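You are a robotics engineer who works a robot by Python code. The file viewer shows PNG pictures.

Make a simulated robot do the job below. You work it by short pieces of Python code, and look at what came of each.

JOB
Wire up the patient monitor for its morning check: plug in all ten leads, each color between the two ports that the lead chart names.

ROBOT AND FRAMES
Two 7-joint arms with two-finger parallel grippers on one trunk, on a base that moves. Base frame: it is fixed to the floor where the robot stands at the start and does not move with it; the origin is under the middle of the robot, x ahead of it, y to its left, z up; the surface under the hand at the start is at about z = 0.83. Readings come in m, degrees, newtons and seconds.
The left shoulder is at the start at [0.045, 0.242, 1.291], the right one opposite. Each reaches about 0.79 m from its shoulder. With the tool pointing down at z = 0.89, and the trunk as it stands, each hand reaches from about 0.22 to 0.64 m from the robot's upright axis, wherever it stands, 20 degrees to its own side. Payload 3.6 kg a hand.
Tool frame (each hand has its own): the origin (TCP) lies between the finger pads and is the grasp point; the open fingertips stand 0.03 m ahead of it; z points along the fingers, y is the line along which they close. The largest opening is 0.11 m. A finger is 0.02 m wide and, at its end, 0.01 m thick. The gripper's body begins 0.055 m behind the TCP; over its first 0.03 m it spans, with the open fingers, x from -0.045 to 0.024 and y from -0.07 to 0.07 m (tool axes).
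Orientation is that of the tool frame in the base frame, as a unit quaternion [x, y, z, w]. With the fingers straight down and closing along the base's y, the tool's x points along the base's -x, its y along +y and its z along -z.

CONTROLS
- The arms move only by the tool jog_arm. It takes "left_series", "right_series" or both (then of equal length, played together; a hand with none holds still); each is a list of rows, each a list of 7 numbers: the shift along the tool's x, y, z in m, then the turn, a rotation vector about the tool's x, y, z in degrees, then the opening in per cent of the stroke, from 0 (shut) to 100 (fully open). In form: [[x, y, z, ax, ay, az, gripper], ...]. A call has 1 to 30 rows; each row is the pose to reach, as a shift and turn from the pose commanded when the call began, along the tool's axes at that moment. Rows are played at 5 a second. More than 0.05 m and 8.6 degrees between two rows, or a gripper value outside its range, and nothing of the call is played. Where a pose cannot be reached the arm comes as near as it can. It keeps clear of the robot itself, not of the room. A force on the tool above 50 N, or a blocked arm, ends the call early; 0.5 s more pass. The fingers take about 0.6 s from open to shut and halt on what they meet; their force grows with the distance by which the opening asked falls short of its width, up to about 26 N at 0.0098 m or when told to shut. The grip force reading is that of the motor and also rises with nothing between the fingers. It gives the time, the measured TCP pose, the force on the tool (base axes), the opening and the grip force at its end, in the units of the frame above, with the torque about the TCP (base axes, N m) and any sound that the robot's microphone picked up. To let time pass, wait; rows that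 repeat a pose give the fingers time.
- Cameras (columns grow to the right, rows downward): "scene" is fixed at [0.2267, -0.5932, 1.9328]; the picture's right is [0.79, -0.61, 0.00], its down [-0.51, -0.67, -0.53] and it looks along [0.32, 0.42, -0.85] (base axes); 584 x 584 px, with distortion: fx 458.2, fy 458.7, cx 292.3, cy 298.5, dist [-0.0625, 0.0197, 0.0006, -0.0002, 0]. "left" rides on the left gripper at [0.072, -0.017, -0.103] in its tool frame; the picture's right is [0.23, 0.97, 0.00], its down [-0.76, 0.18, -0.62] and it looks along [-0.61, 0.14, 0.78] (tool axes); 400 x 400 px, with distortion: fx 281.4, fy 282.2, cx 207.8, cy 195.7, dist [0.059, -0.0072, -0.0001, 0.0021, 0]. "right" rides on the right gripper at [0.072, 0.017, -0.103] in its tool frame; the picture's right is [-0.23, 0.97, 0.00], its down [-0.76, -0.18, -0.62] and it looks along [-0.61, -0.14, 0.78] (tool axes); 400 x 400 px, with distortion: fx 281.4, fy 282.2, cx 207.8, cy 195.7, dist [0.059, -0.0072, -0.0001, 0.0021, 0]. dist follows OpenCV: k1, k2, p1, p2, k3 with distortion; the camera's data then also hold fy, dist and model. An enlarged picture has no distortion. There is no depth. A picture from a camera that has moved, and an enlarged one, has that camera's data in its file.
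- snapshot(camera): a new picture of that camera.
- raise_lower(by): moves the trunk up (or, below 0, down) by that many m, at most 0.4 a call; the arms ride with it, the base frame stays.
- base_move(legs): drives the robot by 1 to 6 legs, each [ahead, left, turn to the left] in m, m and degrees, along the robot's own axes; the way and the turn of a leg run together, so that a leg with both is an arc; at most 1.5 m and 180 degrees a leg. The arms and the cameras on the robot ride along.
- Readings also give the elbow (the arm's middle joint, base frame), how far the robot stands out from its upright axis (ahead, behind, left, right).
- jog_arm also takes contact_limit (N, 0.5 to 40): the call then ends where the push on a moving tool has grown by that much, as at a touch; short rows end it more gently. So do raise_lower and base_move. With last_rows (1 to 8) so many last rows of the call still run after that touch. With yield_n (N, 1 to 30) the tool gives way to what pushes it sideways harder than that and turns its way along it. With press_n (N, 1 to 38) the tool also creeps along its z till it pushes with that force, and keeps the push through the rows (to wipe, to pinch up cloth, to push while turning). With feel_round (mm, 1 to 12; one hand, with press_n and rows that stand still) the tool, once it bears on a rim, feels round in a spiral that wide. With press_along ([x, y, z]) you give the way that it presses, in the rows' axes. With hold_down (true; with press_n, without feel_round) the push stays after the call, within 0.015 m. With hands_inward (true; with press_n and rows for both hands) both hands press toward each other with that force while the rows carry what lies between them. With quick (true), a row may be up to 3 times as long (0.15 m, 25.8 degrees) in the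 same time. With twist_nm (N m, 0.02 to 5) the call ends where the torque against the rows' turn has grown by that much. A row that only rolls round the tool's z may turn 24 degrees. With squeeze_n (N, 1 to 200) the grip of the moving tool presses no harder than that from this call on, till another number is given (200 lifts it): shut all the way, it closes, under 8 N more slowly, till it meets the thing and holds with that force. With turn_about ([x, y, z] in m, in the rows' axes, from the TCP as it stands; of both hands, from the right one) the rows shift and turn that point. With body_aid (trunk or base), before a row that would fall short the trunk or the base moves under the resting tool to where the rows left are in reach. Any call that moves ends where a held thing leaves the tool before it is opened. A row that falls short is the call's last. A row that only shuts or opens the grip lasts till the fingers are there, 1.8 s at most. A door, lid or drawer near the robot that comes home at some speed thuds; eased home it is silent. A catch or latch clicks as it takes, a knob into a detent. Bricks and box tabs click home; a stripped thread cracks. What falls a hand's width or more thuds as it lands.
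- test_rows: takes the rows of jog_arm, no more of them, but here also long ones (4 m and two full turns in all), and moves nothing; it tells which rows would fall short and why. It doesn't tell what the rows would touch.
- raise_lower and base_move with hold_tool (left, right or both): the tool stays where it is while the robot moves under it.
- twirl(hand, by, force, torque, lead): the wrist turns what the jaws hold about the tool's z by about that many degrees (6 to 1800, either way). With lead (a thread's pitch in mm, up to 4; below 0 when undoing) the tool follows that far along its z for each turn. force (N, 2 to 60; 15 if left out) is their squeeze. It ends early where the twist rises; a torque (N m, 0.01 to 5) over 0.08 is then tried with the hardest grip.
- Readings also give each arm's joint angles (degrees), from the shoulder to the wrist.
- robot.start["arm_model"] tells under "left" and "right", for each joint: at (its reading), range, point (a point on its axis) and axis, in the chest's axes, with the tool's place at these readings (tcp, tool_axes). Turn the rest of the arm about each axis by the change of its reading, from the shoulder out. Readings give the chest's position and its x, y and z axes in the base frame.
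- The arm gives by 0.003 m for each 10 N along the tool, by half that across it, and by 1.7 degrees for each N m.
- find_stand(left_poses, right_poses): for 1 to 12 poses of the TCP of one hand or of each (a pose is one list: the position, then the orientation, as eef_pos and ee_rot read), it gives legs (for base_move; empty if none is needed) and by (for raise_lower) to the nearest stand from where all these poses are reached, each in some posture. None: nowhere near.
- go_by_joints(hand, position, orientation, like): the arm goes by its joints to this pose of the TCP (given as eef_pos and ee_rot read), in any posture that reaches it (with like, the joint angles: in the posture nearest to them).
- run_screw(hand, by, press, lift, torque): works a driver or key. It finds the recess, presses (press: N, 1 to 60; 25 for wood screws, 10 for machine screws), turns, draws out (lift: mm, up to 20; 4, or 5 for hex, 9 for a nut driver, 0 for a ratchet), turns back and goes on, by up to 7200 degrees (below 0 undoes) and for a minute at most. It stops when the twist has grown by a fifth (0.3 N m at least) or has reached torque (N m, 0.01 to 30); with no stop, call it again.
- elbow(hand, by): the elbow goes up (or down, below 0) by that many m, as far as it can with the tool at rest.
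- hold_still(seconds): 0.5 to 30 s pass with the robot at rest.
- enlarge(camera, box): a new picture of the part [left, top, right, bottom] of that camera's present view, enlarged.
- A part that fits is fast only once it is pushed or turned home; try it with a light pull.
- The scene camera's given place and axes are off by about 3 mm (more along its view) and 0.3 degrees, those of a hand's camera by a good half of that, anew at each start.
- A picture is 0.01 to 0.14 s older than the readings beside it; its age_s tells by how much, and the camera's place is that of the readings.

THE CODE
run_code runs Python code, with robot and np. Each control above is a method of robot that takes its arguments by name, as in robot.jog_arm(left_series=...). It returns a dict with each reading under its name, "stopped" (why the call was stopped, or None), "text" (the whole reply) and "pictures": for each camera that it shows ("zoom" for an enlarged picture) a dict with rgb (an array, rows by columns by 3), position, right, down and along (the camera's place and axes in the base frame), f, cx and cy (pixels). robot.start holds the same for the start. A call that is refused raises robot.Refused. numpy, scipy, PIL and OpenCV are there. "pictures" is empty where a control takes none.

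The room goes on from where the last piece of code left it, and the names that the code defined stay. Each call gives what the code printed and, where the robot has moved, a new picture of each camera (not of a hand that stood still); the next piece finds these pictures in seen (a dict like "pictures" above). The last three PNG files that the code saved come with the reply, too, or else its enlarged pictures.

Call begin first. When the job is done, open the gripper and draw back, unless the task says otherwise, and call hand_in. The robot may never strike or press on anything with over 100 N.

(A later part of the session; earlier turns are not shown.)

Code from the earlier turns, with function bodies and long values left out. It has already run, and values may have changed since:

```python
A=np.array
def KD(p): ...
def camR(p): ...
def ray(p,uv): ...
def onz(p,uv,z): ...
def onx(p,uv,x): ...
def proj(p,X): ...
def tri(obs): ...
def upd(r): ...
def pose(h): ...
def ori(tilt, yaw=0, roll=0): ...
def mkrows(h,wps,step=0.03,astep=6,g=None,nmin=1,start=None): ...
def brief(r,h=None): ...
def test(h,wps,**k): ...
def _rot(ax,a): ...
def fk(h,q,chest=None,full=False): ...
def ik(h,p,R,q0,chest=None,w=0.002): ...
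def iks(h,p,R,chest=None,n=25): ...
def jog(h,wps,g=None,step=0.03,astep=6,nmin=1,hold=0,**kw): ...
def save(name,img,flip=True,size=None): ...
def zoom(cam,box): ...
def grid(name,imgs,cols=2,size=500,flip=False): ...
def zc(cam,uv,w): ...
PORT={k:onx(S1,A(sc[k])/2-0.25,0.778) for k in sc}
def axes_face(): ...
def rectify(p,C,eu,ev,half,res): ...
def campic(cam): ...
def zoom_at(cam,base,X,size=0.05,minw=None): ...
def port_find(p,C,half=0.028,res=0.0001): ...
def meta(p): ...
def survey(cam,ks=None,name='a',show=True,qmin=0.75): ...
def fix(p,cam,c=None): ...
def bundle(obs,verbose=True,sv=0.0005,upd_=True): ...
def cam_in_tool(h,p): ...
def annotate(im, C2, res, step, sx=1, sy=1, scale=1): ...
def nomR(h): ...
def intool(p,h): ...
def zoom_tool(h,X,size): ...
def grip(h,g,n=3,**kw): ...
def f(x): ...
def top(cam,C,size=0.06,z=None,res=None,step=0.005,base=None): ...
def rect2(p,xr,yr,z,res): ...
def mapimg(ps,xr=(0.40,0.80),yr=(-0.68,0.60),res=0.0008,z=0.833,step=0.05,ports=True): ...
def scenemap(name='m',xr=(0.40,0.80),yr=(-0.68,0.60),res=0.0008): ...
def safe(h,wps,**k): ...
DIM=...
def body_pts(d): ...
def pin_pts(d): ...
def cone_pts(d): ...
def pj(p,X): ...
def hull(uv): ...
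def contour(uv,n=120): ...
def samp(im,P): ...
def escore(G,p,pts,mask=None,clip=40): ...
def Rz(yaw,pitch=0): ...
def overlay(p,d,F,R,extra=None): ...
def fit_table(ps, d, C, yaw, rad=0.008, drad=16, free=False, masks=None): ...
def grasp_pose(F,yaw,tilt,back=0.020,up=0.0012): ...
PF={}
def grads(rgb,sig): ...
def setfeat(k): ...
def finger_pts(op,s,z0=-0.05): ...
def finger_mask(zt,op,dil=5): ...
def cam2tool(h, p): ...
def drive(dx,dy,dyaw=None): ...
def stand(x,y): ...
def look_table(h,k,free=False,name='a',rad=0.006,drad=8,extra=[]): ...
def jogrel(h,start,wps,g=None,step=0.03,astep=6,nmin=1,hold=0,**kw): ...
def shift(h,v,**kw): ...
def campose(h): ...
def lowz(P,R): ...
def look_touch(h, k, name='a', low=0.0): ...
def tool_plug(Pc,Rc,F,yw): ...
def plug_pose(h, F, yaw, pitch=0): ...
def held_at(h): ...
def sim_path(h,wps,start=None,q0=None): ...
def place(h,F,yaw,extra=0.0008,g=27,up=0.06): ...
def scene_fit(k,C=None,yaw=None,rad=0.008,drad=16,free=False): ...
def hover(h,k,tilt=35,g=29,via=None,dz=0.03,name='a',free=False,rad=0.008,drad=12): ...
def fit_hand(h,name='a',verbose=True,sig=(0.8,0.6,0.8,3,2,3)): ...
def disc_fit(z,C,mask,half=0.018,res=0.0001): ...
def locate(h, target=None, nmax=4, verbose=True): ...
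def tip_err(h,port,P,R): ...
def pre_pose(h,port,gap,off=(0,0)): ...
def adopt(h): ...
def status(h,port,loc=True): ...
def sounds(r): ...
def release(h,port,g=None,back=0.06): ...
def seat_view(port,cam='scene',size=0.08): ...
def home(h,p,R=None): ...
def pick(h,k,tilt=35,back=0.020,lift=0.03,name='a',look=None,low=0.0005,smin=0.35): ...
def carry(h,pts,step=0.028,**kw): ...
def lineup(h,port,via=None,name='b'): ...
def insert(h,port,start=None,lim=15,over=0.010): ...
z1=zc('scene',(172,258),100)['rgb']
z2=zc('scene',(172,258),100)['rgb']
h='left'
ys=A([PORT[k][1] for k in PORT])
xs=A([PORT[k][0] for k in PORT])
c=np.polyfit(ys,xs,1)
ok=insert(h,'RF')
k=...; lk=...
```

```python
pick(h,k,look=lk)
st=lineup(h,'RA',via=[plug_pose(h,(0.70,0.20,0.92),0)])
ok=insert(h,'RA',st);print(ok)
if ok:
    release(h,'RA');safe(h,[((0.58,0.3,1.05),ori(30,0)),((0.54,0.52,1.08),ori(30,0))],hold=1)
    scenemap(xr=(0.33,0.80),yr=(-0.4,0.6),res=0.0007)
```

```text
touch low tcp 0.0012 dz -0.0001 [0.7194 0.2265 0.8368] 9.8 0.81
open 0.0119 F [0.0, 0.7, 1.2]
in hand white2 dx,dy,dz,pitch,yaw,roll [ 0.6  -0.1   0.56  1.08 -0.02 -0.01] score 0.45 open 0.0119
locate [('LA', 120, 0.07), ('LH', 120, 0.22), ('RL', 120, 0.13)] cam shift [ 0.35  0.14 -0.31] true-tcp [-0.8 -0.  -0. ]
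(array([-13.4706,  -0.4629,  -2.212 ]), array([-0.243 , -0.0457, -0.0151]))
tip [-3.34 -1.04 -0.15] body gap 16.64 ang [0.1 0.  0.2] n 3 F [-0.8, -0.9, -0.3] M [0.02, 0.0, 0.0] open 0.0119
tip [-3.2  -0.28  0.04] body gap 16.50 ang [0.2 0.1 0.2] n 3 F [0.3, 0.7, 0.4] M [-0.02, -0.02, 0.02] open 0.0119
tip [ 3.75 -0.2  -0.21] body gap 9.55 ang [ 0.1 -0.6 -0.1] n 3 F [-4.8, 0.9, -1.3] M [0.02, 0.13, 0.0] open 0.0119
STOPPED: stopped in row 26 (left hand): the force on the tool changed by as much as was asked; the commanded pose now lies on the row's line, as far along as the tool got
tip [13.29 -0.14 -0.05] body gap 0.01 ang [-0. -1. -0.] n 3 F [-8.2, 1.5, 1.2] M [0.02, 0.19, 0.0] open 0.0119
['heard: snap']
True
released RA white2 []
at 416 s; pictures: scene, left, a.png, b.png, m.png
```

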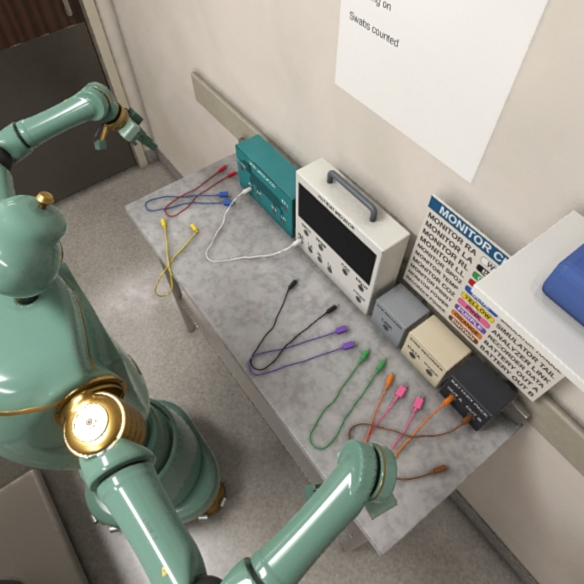

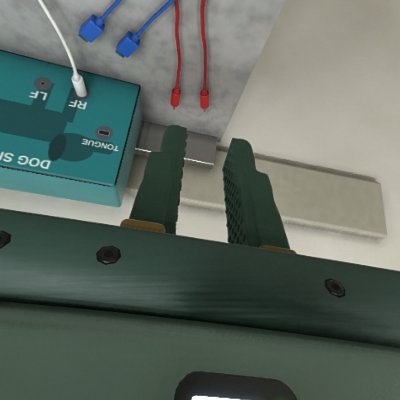

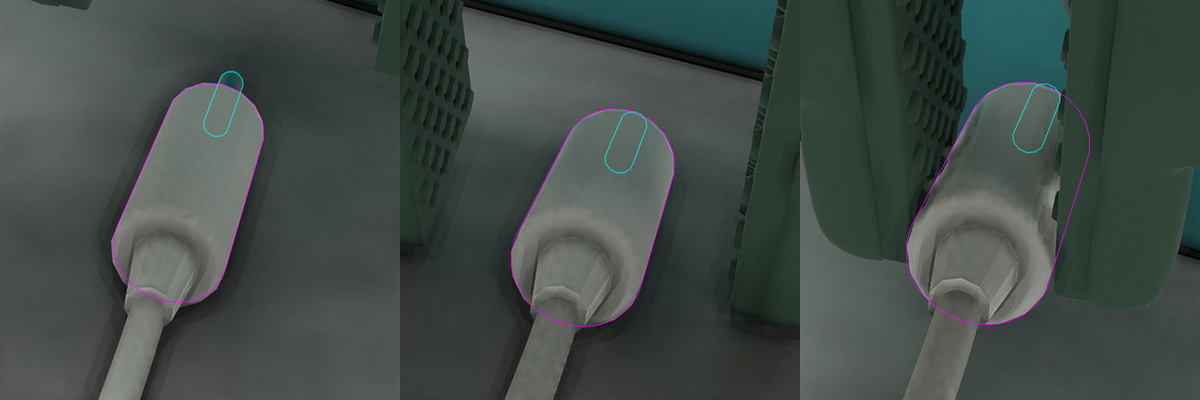

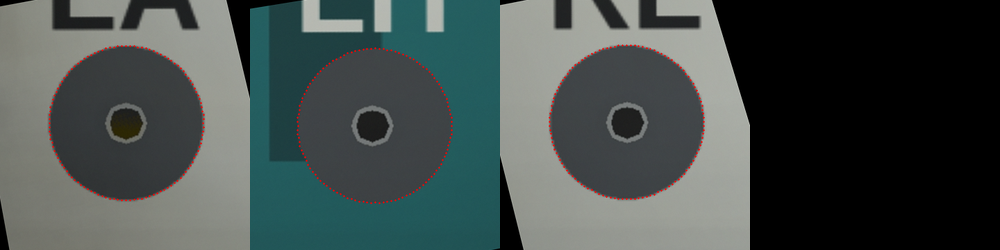

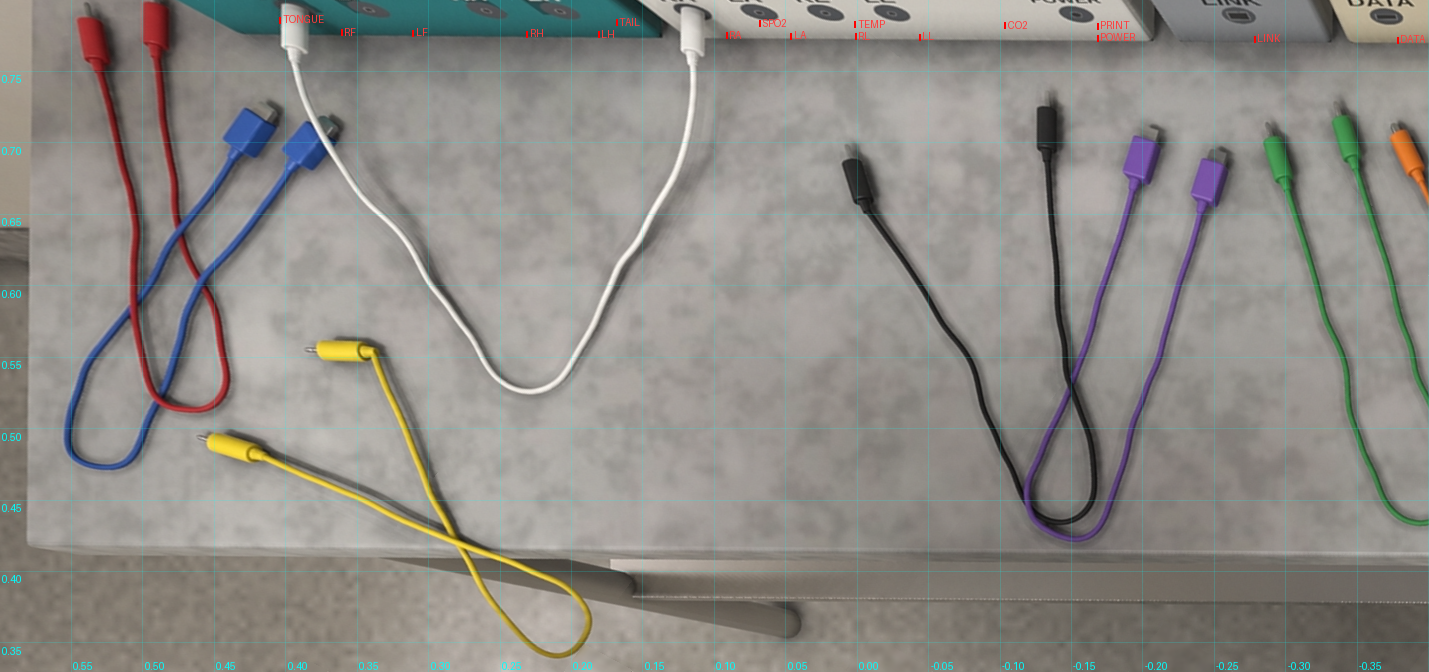

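```python
h='right';k='black2';scene_fit(k)
for kk in('purple1','purple2'): scene_fit(kk,free=True)
lk=hover(h,k,via=[((0.55,-0.3,1.05),ori(30,0))],name=None)
pick(h,k,look=lk)
carry(h,[(0.705,-0.15,0.89,-5),(0.665,-0.21,0.885,-17),(0.655,-0.214,0.86,-17)],step=0.012)
```

```text
scene black2 [ 0.7216 -0.1347  0.8368] 0.0 0.65
{'L': np.float64(27.41), 'W': np.float64(16.55), 'H': np.float64(12.53)}
scene purple1 [ 0.6998 -0.2044  0.8363] -17.5 0.86
{'L': np.float64(27.44), 'W': np.float64(16.6), 'H': np.float64(12.72)}
scene purple2 [ 0.684  -0.252   0.8364] -17.6 0.85
black2 F [ 0.7261 -0.1341  0.8368] yaw -0.1 score 0.49 moved [4.5 0.6 0. ] cam-tcp [0.8 0.6 1.7] [-0.   -0.06  0.18]
touch low tcp 0.0009 dz 0.0008 [ 0.7227 -0.1355  0.8368] -0.4 0.43
open 0.0125 F [0.1, 0.0, 0.9]
in hand black2 dx,dy,dz,pitch,yaw,roll [ 0.44 -0.01  0.44  1.03  0.1   0.01] score 0.44 open 0.0125
carried (array([ 0.655 , -0.2149,  0.8608]), np.float64(-16.68792691751936)) F [0.4, -0.2, 0.3] elbow [0.3652, -0.4052, 1.1129] []
at 431 s; pictures: scene, right, a.png
```

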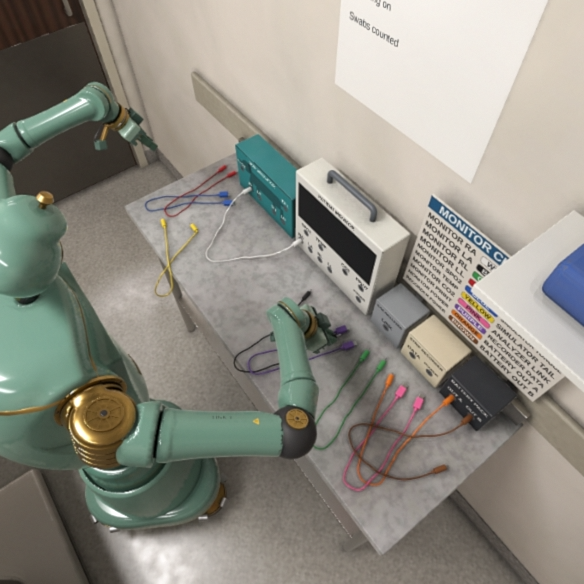

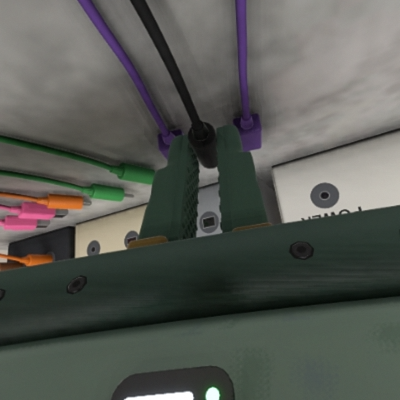

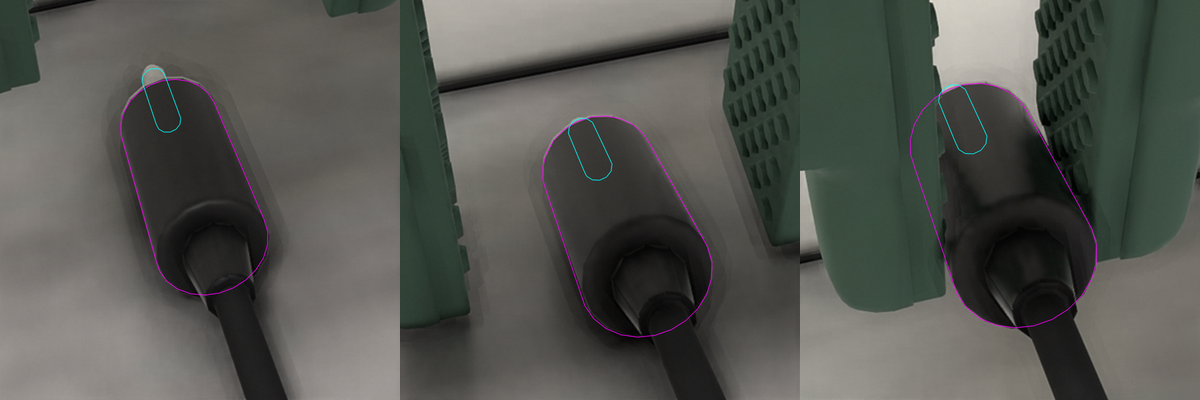

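```python
DIM['flatA'].update(L=0.0275,W=0.0165,H=0.0126,pin=0.010)
place(h,(0.653,-0.2125),-17,g=18,up=0.07)
safe(h,[((0.56,-0.35,1.03),ori(30,0)),((0.44,-0.55,1.08),ori(12,-10))],hold=1)
scenemap(xr=(0.35,0.78),yr=(-0.38,0.1),res=0.0004)
```

```text
at 440 s; pictures: scene, right, m.png
```

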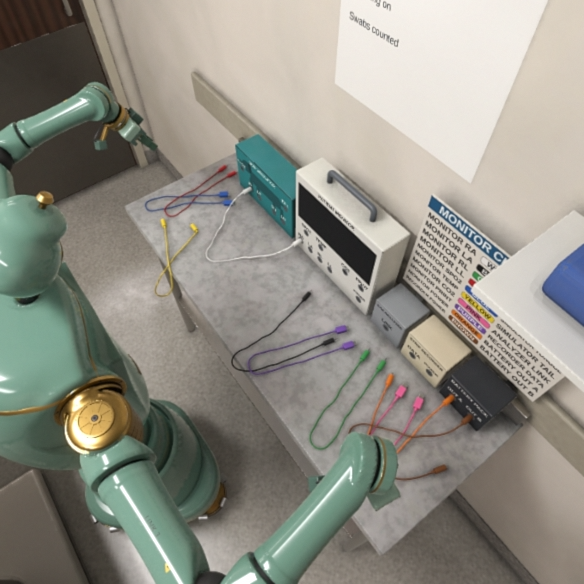

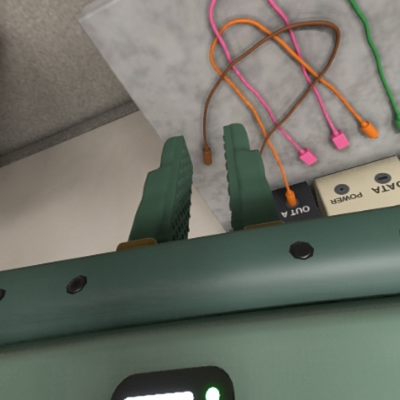

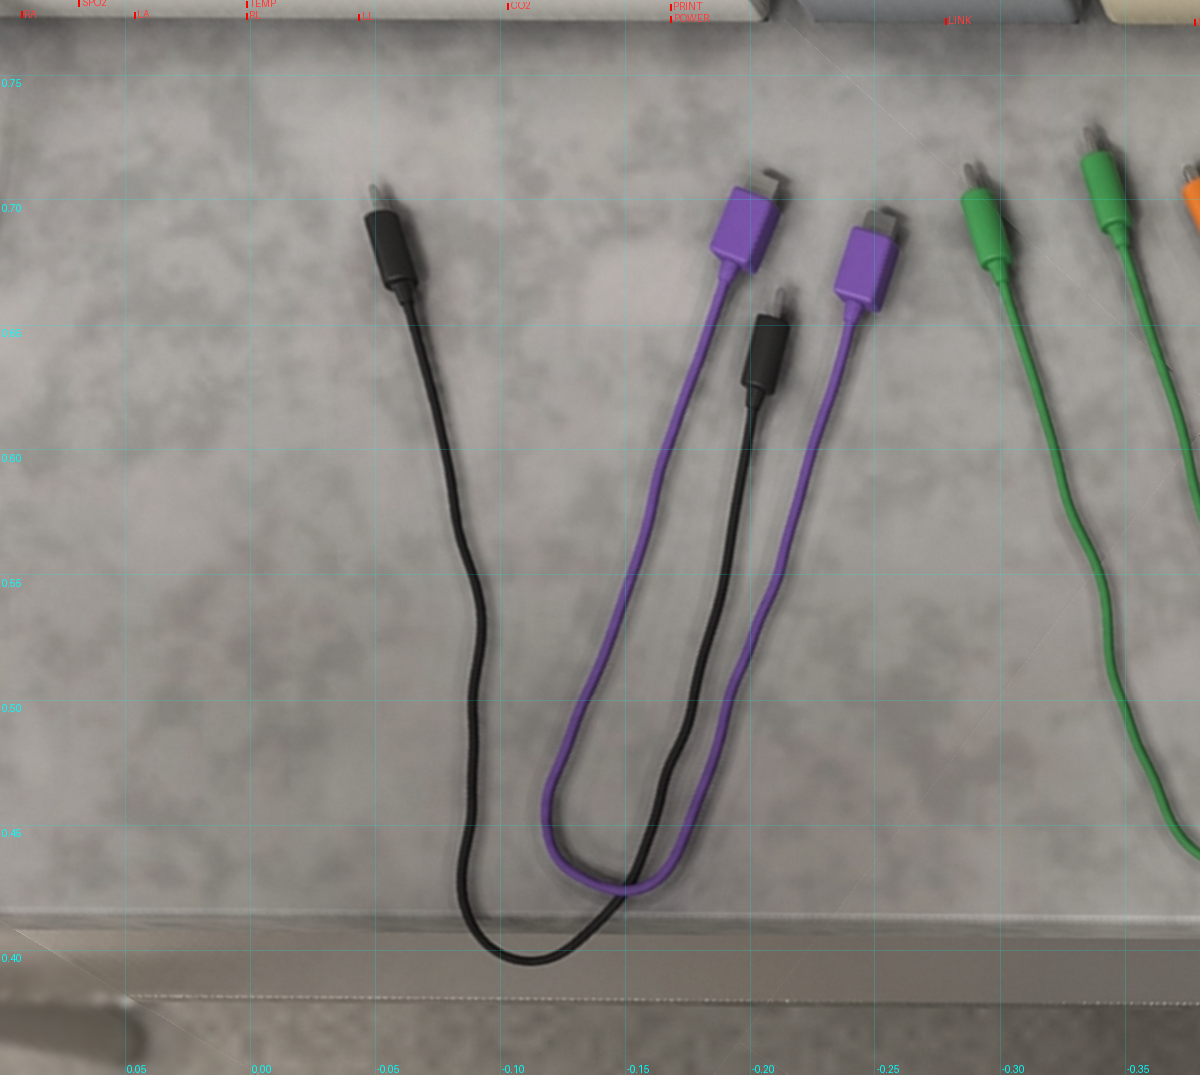

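```python
scene_fit('black1',C=(0.678,-0.055),yaw=15);scene_fit('black2',C=(0.637,-0.205),yaw=-12)
k='purple1'
lk=hover(h,k,via=[((0.56,-0.35,1.03),ori(30,0))],name=None,g=26,free=True)
pick(h,k,look=lk,back=0.018)
carry(h,[(0.695,-0.215,0.90,-18),(0.665,-0.28,0.90,-28),(0.648,-0.284,0.862,-28)],step=0.012)
```

```text
scene black1 [ 0.6915 -0.0546  0.8368] 16.9 0.61
scene black2 [ 0.6503 -0.2112  0.8368] -14.0 0.58
{'L': np.float64(27.11), 'W': np.float64(16.68), 'H': np.float64(12.24)}
purple1 F [ 0.6988 -0.2038  0.8361] yaw -22.3 score 0.8 moved [-1.   0.6 -0.1] cam-tcp [ 0.7  0.8 -2.2] [ 0.07 -0.03  0.02]
touch low tcp 0.0004 dz 0.0002 [ 0.6988 -0.2039  0.8363] -21.6 0.73
open 0.0157 F [-0.7, -0.2, 1.0]
in hand purple1 dx,dy,dz,pitch,yaw,roll [-0.09 -0.2  -0.53  0.39 -0.57  0.33] score 0.56 open 0.0157
carried (array([ 0.6478, -0.2834,  0.8598]), np.float64(-28.087821102944375)) F [0.9, 0.2, -0.1] elbow [0.3445, -0.4303, 1.1206] []
at 455 s; pictures: scene, right, a.png
```

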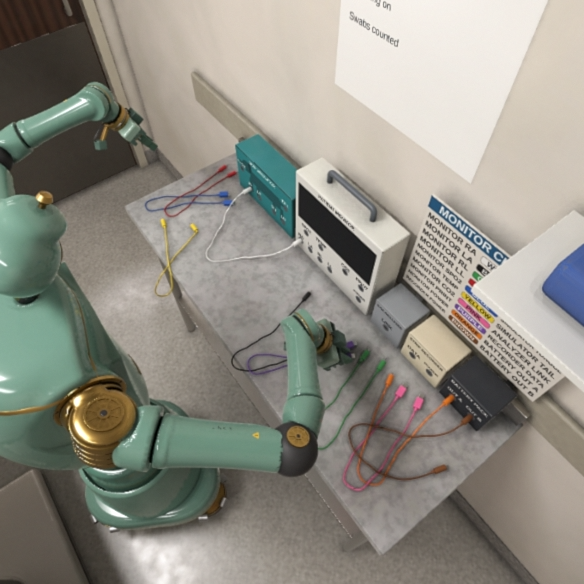

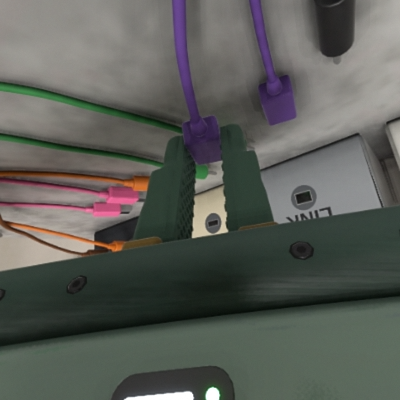

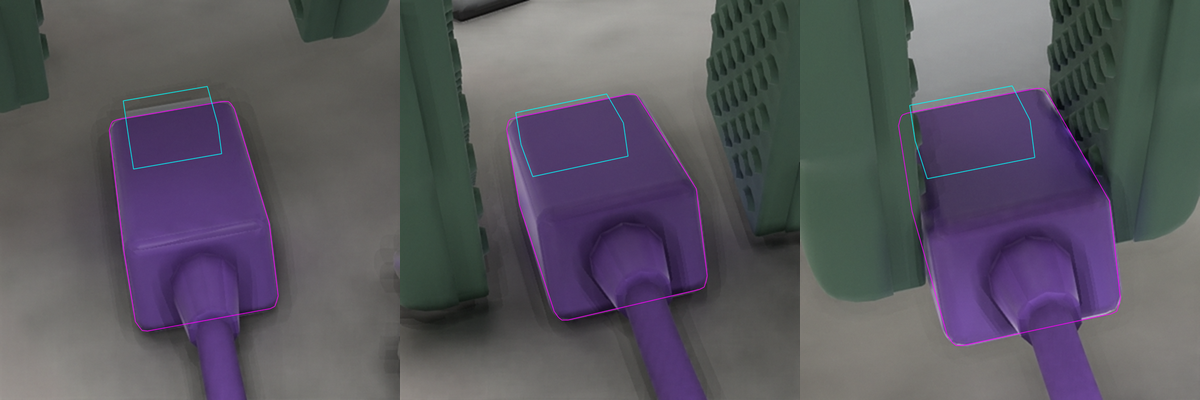

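```python
DIM['flatA'].update(L=0.0273,W=0.0166,H=0.0124,pin=0.0095)
place(h,(0.648,-0.283),-28,g=21,up=0.07)
safe(h,[((0.56,-0.38,1.03),ori(30,0)),((0.44,-0.55,1.08),ori(12,-10))],hold=1)
scenemap(xr=(0.35,0.78),yr=(-0.38,0.1),res=0.0005)
```

```text
at 463 s; pictures: scene, right, m.png
```

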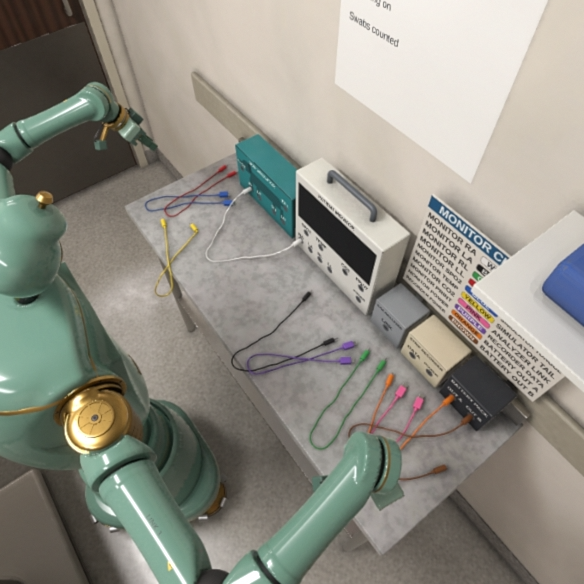

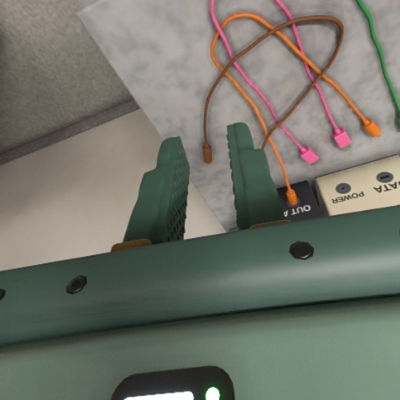

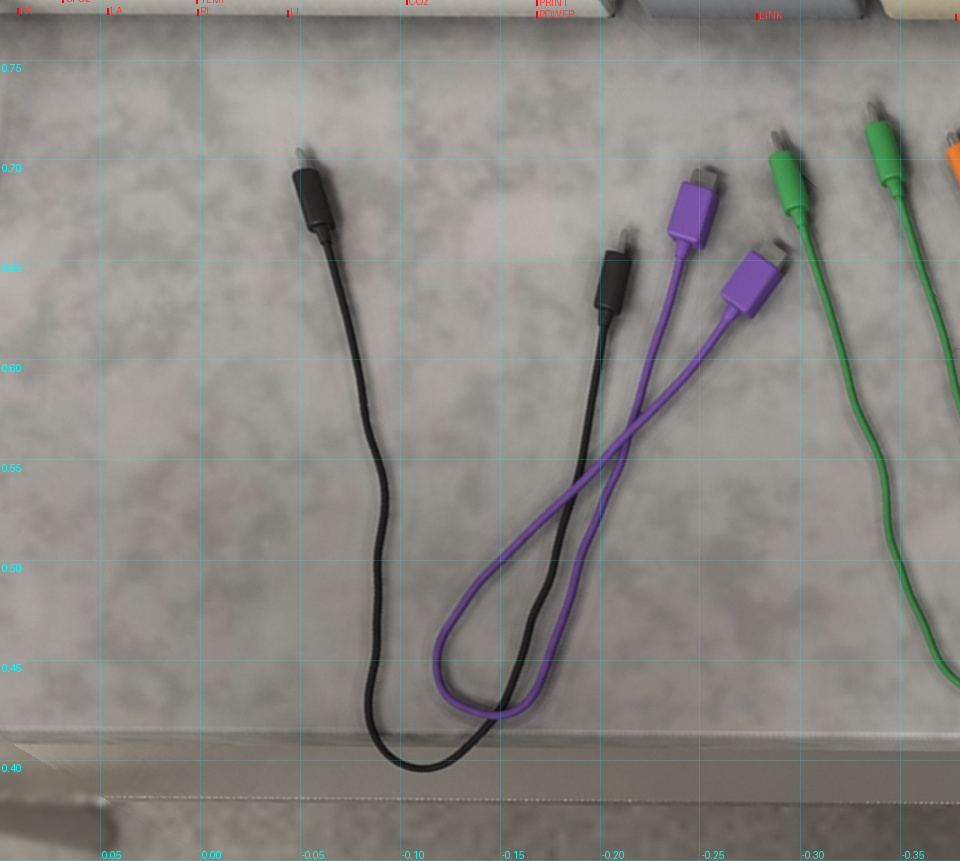

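```python
scene_fit('purple1');scene_fit('purple2')
h='left';k='black1';scene_fit(k)
lk=hover(h,k,via=[((0.56,0.2,1.05),ori(32,5))],name=None)
pick(h,k,look=lk)
st=lineup(h,'LA',via=[plug_pose(h,(0.70,-0.01,0.89),15)])
ok=insert(h,'LA',st);print(ok)
if ok:
    release(h,'LA');safe(h,[((0.58,0.2,1.05),ori(30,0))],hold=1)
    scenemap(xr=(0.35,0.78),yr=(-0.38,0.2),res=0.0006)
```

```text
scene purple1 [ 0.6475 -0.2848  0.8362] -36.0 0.86
scene purple2 [ 0.684  -0.2519  0.8362] -17.6 0.84
scene black1 [ 0.6915 -0.0551  0.8368] 16.9 0.61
black1 F [ 0.6904 -0.0561  0.8368] yaw 17.6 score 0.43 moved [-1.1 -1.   0. ] cam-tcp [-0.1 -1.3 -1.5] [ 0.01 -0.02 -0.16]
touch low tcp 0.0008 dz 0.0008 [ 0.6911 -0.055   0.8368] 16.9 0.56
open 0.0123 F [0.4, -0.6, 0.1]
in hand black1 dx,dy,dz,pitch,yaw,roll [ 0.4  -0.14 -0.12  0.03 -0.44  0.01] score 0.45 open 0.0123
locate [('RL', 120, 0.05), ('LL', 120, 0.05)] cam shift [-0.32  0.44 -0.13] true-tcp [-0.55 -0.68  0.6 ]
(array([-14.4339,  -0.8521,  -2.0927]), array([-0.2227,  0.1163, -0.4443]))
tip [-3.58  0.77 -0.09] body gap 16.88 ang [ 0.3 -0.1  0.2] n 3 F [0.1, 0.9, 0.3] M [0.01, 0.0, 0.02] open 0.0123
tip [ 3.87 -0.05  0.05] body gap 9.43 ang [ 0.  -0.4 -0. ] n 3 F [-4.3, 1.1, -3.6] M [0.01, 0.24, 0.04] open 0.0123
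STOPPED: stopped in row 24 (left hand): the force on the tool changed by as much as was asked; the commanded pose now lies on the row's line, as far along as the tool got
tip [13.42 -0.12 -0.02] body gap -0.12 ang [ 0.2 -0.7  0.1] n 3 F [-8.0, 2.9, 0.7] M [0.02, 0.12, 0.07] open 0.0123
['heard: snap']
True
released LA black1 []
at 495 s; pictures: scene, left, a.png, b.png, m.png
```

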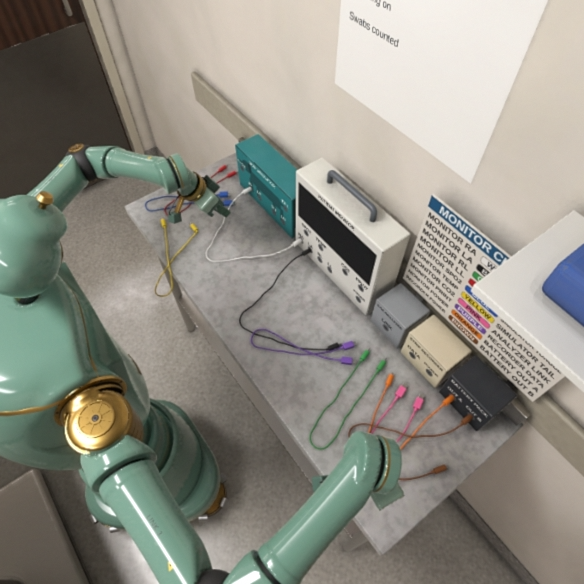

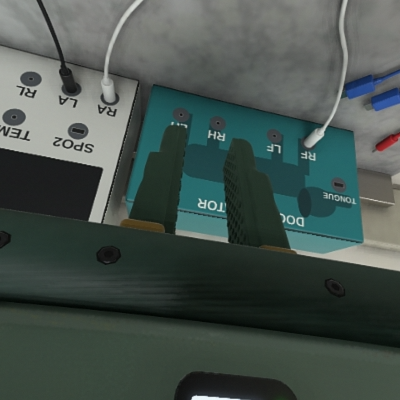

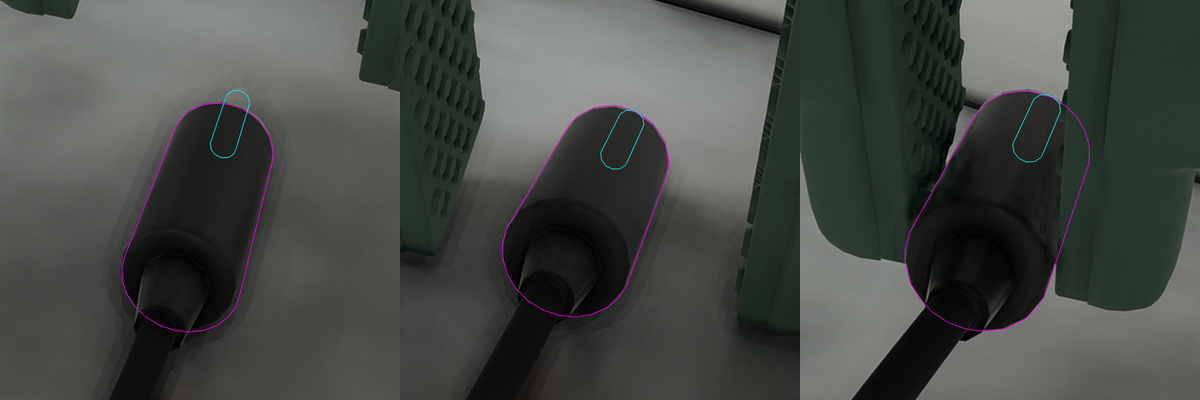

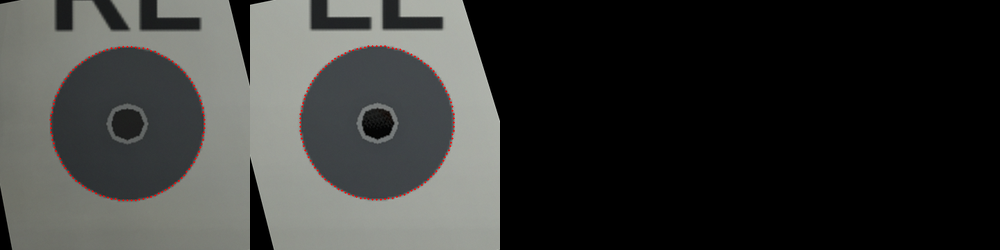

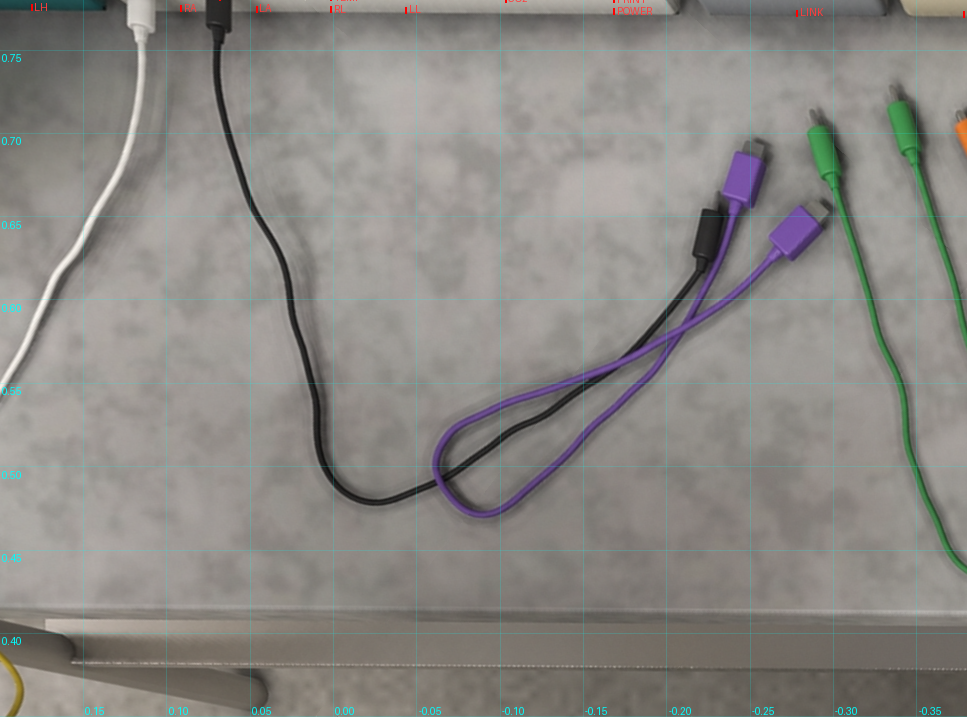

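```python
safe('left',[((0.56,0.3,1.08),ori(30,0))])
h='right';k='black2';o,z=scene_fit(k,C=(0.636,-0.225),yaw=-8);save('b',o,flip=False,size=600)
F,yw=PF[k];P,R=grasp_pose(F,yw,0,back=0.031,up=0.035)
safe(h,[((0.56,-0.35,1.03),ori(10,0)),(P+[0,0,0.04],R),(P,R)],g=19,hold=1)
lk=look_table(h,k,name='a')
```

```text
scene black2 [ 0.6511 -0.229   0.8368] -11.8 0.55
black2 F [ 0.6545 -0.2335  0.8368] yaw -19.1 score 0.36 moved [ 3.4 -4.5  0. ] cam-tcp [-0.2 -1.4 -2.3] [-0.04  0.   -0.01]
at 500 s; pictures: scene, right, left, b.png, a.png
```

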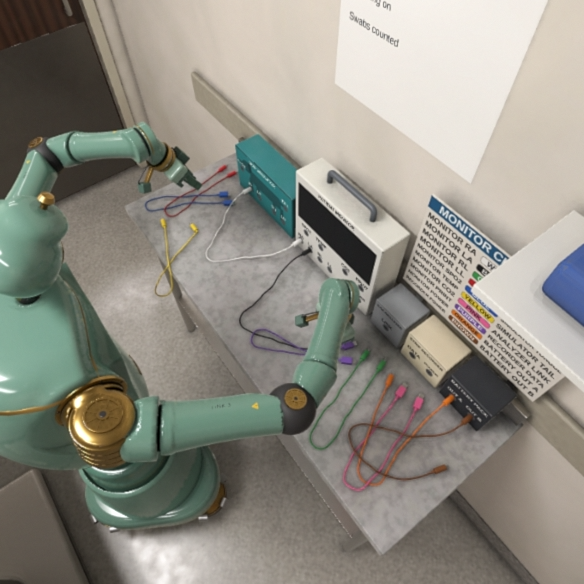

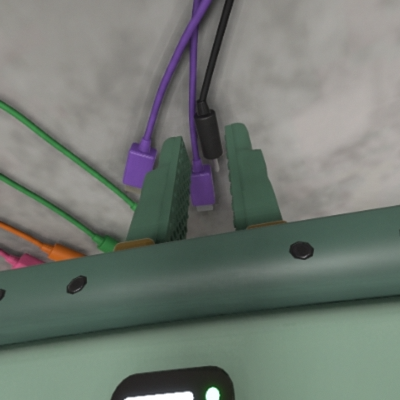

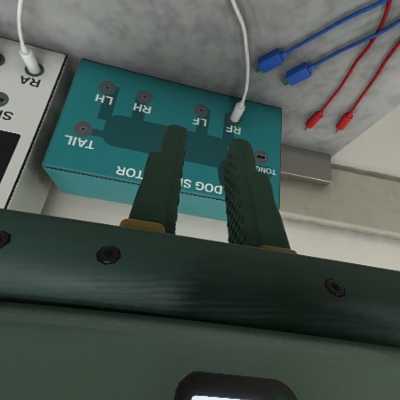

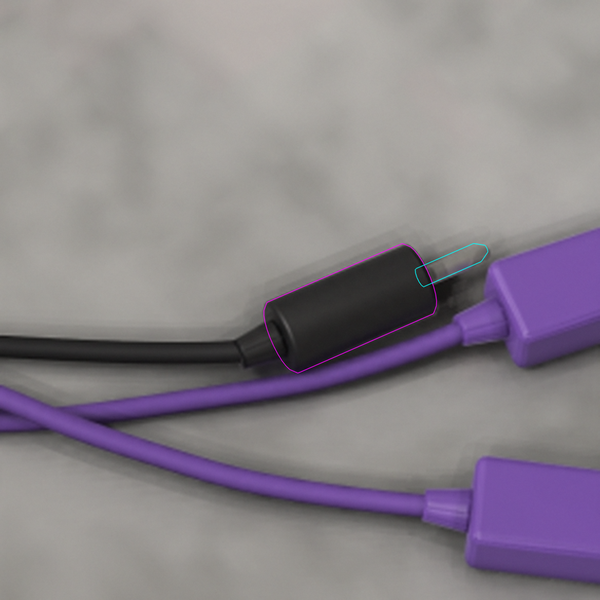

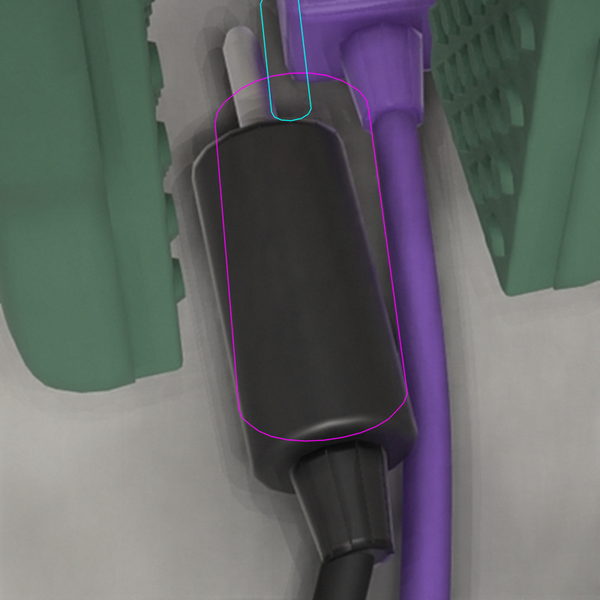

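```python
PF[k]=(A([0.6505,-0.229,0.8368]),-11.8)
Pc,Rc,s,o=look_table(h,k,name='a',rad=0.002,drad=0)
F,yw=PF[k]
if abs(yw+11.8)>3: F,yw=A([0.6505,-0.229,0.8368]),-11.8
Pc[2]=(Pc[2]+pose(h)[0][2])/2
P,R=grasp_pose(F,yw,0,back=0.031,up=0.012)
jogrel(h,(Pc,Rc),[(P+[0,0,0.012],R),(P,R)],step=0.006,contact_limit=4,hold=1);print(lowz(*pose(h)))
save('b',zoom_tool(h,(0,0,0.03),0.06)['rgb'],size=700)
```

```text
black2 F [ 0.6509 -0.2299  0.8368] yaw -13.0 score 0.47 moved [ 0.4 -0.9  0. ] cam-tcp [-0.2 -1.4 -2.3] [-0.04  0.   -0.01]
0.011220593494871367
at 502 s; pictures: scene, right, a.png, b.png
```

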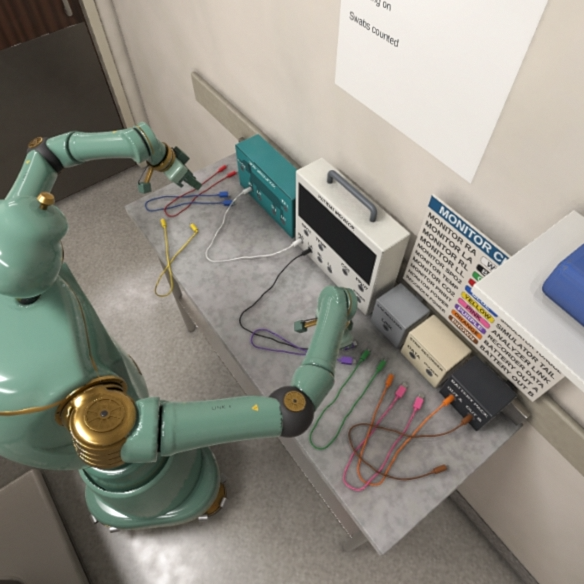

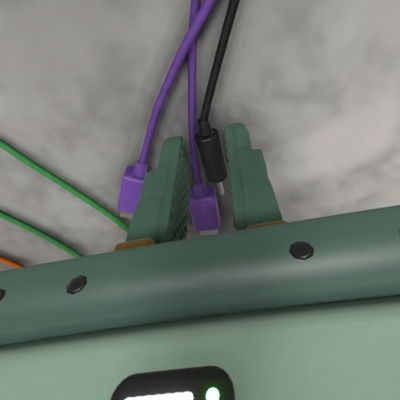

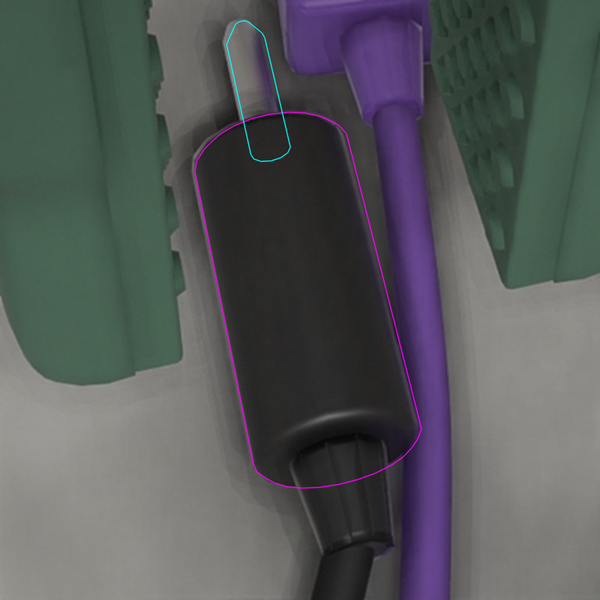

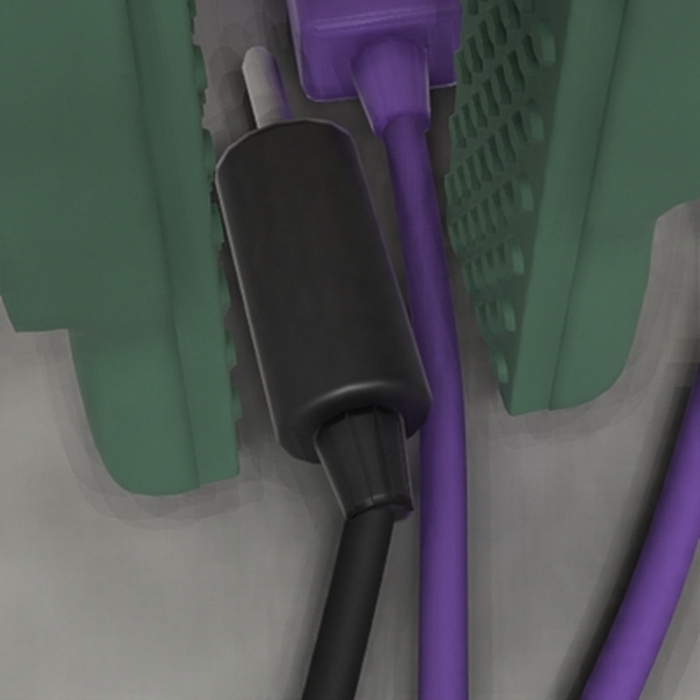

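```python
shift(h,[0,0,-0.003],step=0.001,contact_limit=3);print(lowz(*pose(h)))
shift(h,[0.006,0.045,0],step=0.002,contact_limit=4,hold=1)
save('b',zoom_tool(h,(0,0,0.03),0.06)['rgb'],size=600)
shift(h,[0,0,0.05],step=0.012,hold=1)
save('a',campic(h)['rgb'],size=800)
```

```text
0.005720593494871307
at 509 s; pictures: scene, right, b.png, a.png
```

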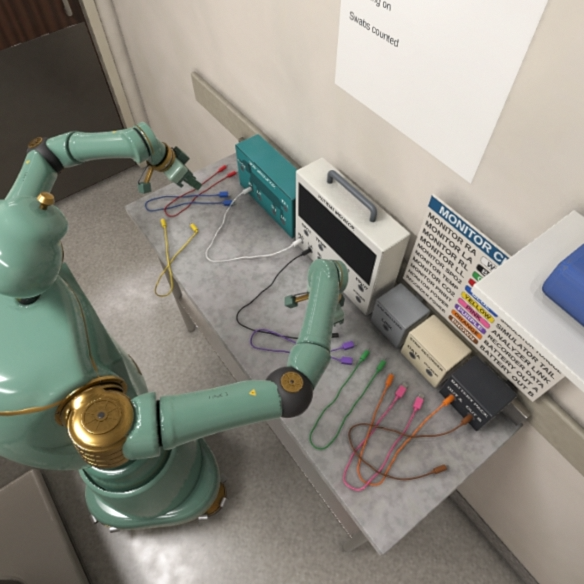

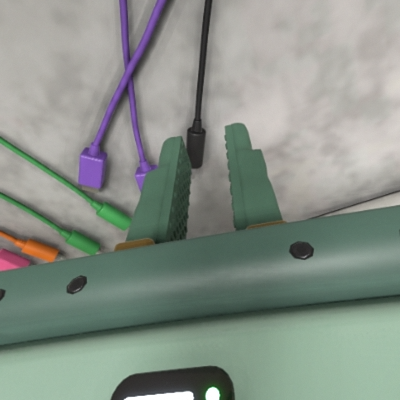

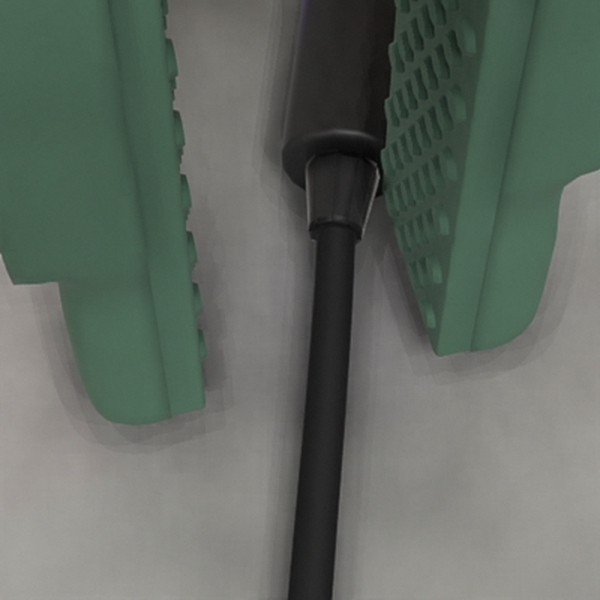

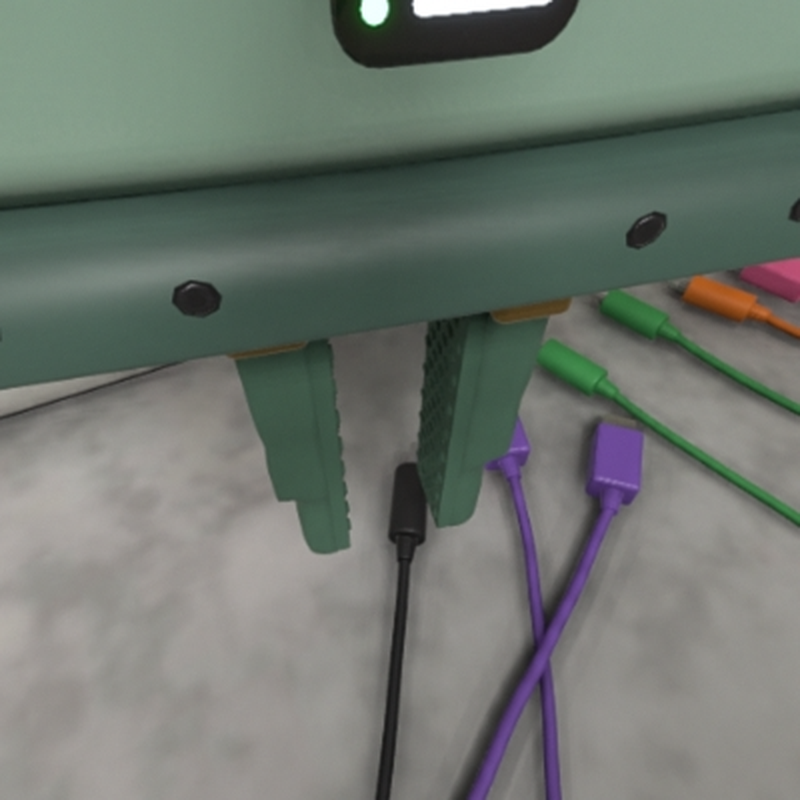

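```python
C=onz(fix(campic(h),h),(196,148),0.837);print(C)
safe(h,[((0.58,-0.33,1.03),ori(10,0)),((0.44,-0.55,1.08),ori(12,-10))])
scene_fit(k,C=C,yaw=-28)
stand(0.06,-0.10)
h='left';P,R=grasp_pose(*PF[k],35)
wps=[(P+[-0.03,0.1,0.15],R),(P,R),(P+[0,0.2,0.1],ori(35,0)),(A([0.735,0.311,0.894]),ori(35,0))];print(test(h,wps));sim_path(h,wps)
lk=hover(h,k,via=[wps[0]],name=None,g=26)
pick(h,k,look=lk)
```

```text
[ 0.659  -0.2005  0.837 ]
scene black2 [ 0.67   -0.2078  0.8368] -32.5 0.56
base [0.0605, -0.0977, 0.0] None [0.542, 0.315, 0.579, 0.624]
every row is in reach
[ 0.6157 -0.0923  1.0107] [ 83.  22. -76. 100.  80. -89.  69.] 0.0 elbow [0.42 0.23 1.12]
[ 0.6457 -0.1923  0.8607] [ 69.   0. -79.  66.  57. -69.  57.] 0.0 elbow [0.41 0.11 1.04]
[0.6457 0.0077 0.9607] [  76.   28.  -75.   99.   70. -100.   98.] 0.0 elbow [0.4  0.26 1.09]
[0.735 0.311 0.894] [ 58.  40. -40.  63.  68. -69.  29.] 0.0 elbow [0.34 0.33 1.05]
black2 F [ 0.6686 -0.2074  0.8368] yaw -33.2 score 0.36 moved [-1.4  0.4  0. ] cam-tcp [-0.3  0.5 -0.7] [ 0.05  0.03 -0.  ]
touch low tcp 0.0010 dz 0.0013 [ 0.6692 -0.2076  0.8368] -32.1 0.51
open 0.0121 F [-0.4, 0.4, 0.2]
in hand black2 dx,dy,dz,pitch,yaw,roll [-0.33 -0.11 -0.56  0.36 -0.46  0.02] score 0.49 open 0.0121
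at 526 s; pictures: scene, right, left, a.png
```

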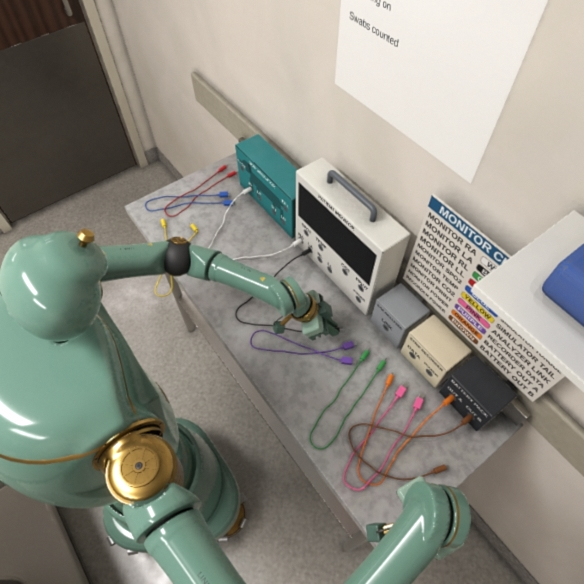

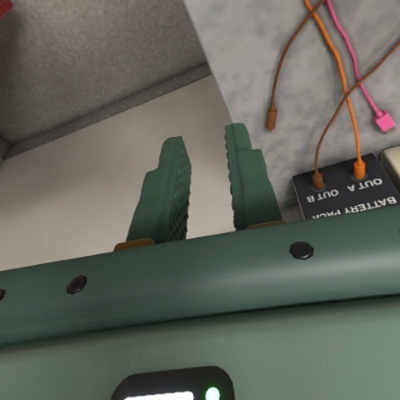

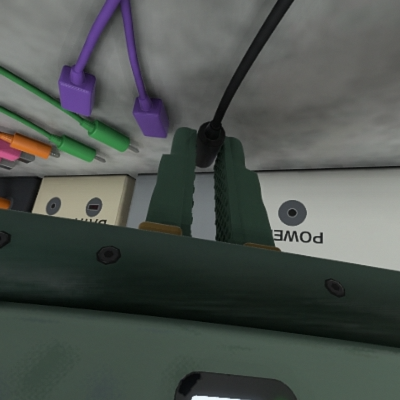

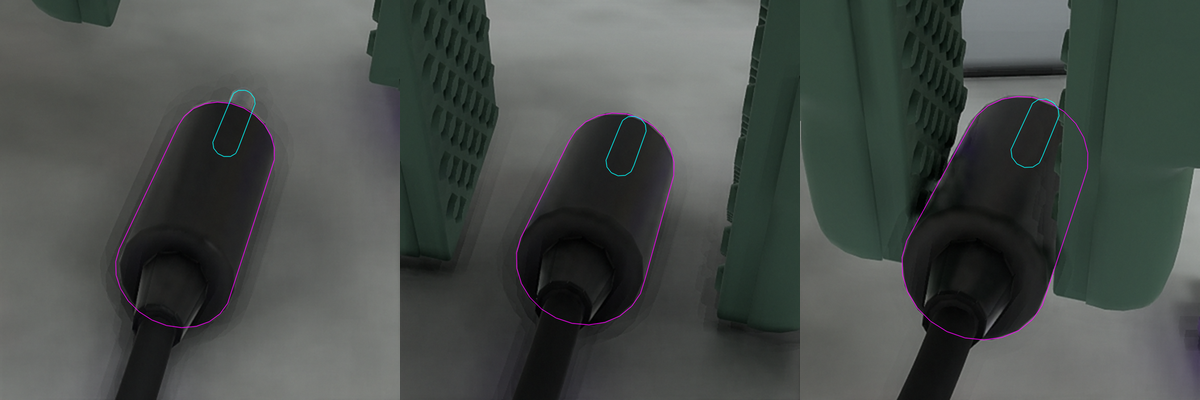

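```python
carry(h,[(0.69,-0.12,0.93,-15),(0.70,0.04,1.10,0),(0.70,0.22,1.06,5),(0.71,0.30,0.94,3)],step=0.02)
st=lineup(h,'LF')
scenemap(xr=(0.35,0.80),yr=(-0.38,0.6),res=0.0008)
```

```text
carried (array([0.7093, 0.2984, 0.9416]), np.float64(3.4046949586678017)) F [-0.7, -0.2, -0.6] elbow [0.3003, 0.3837, 1.091] []
locate [('RH', 112, 0.09), ('RF', 46, 0.16)] cam shift [-1.46 -0.5  -0.33] true-tcp [-2.91 -0.75 -1.33]
(array([-14.7504,  -1.6002,  -0.7711]), array([-0.1837,  0.245 , -0.0522]))
at 537 s; pictures: scene, left, b.png, m.png
```

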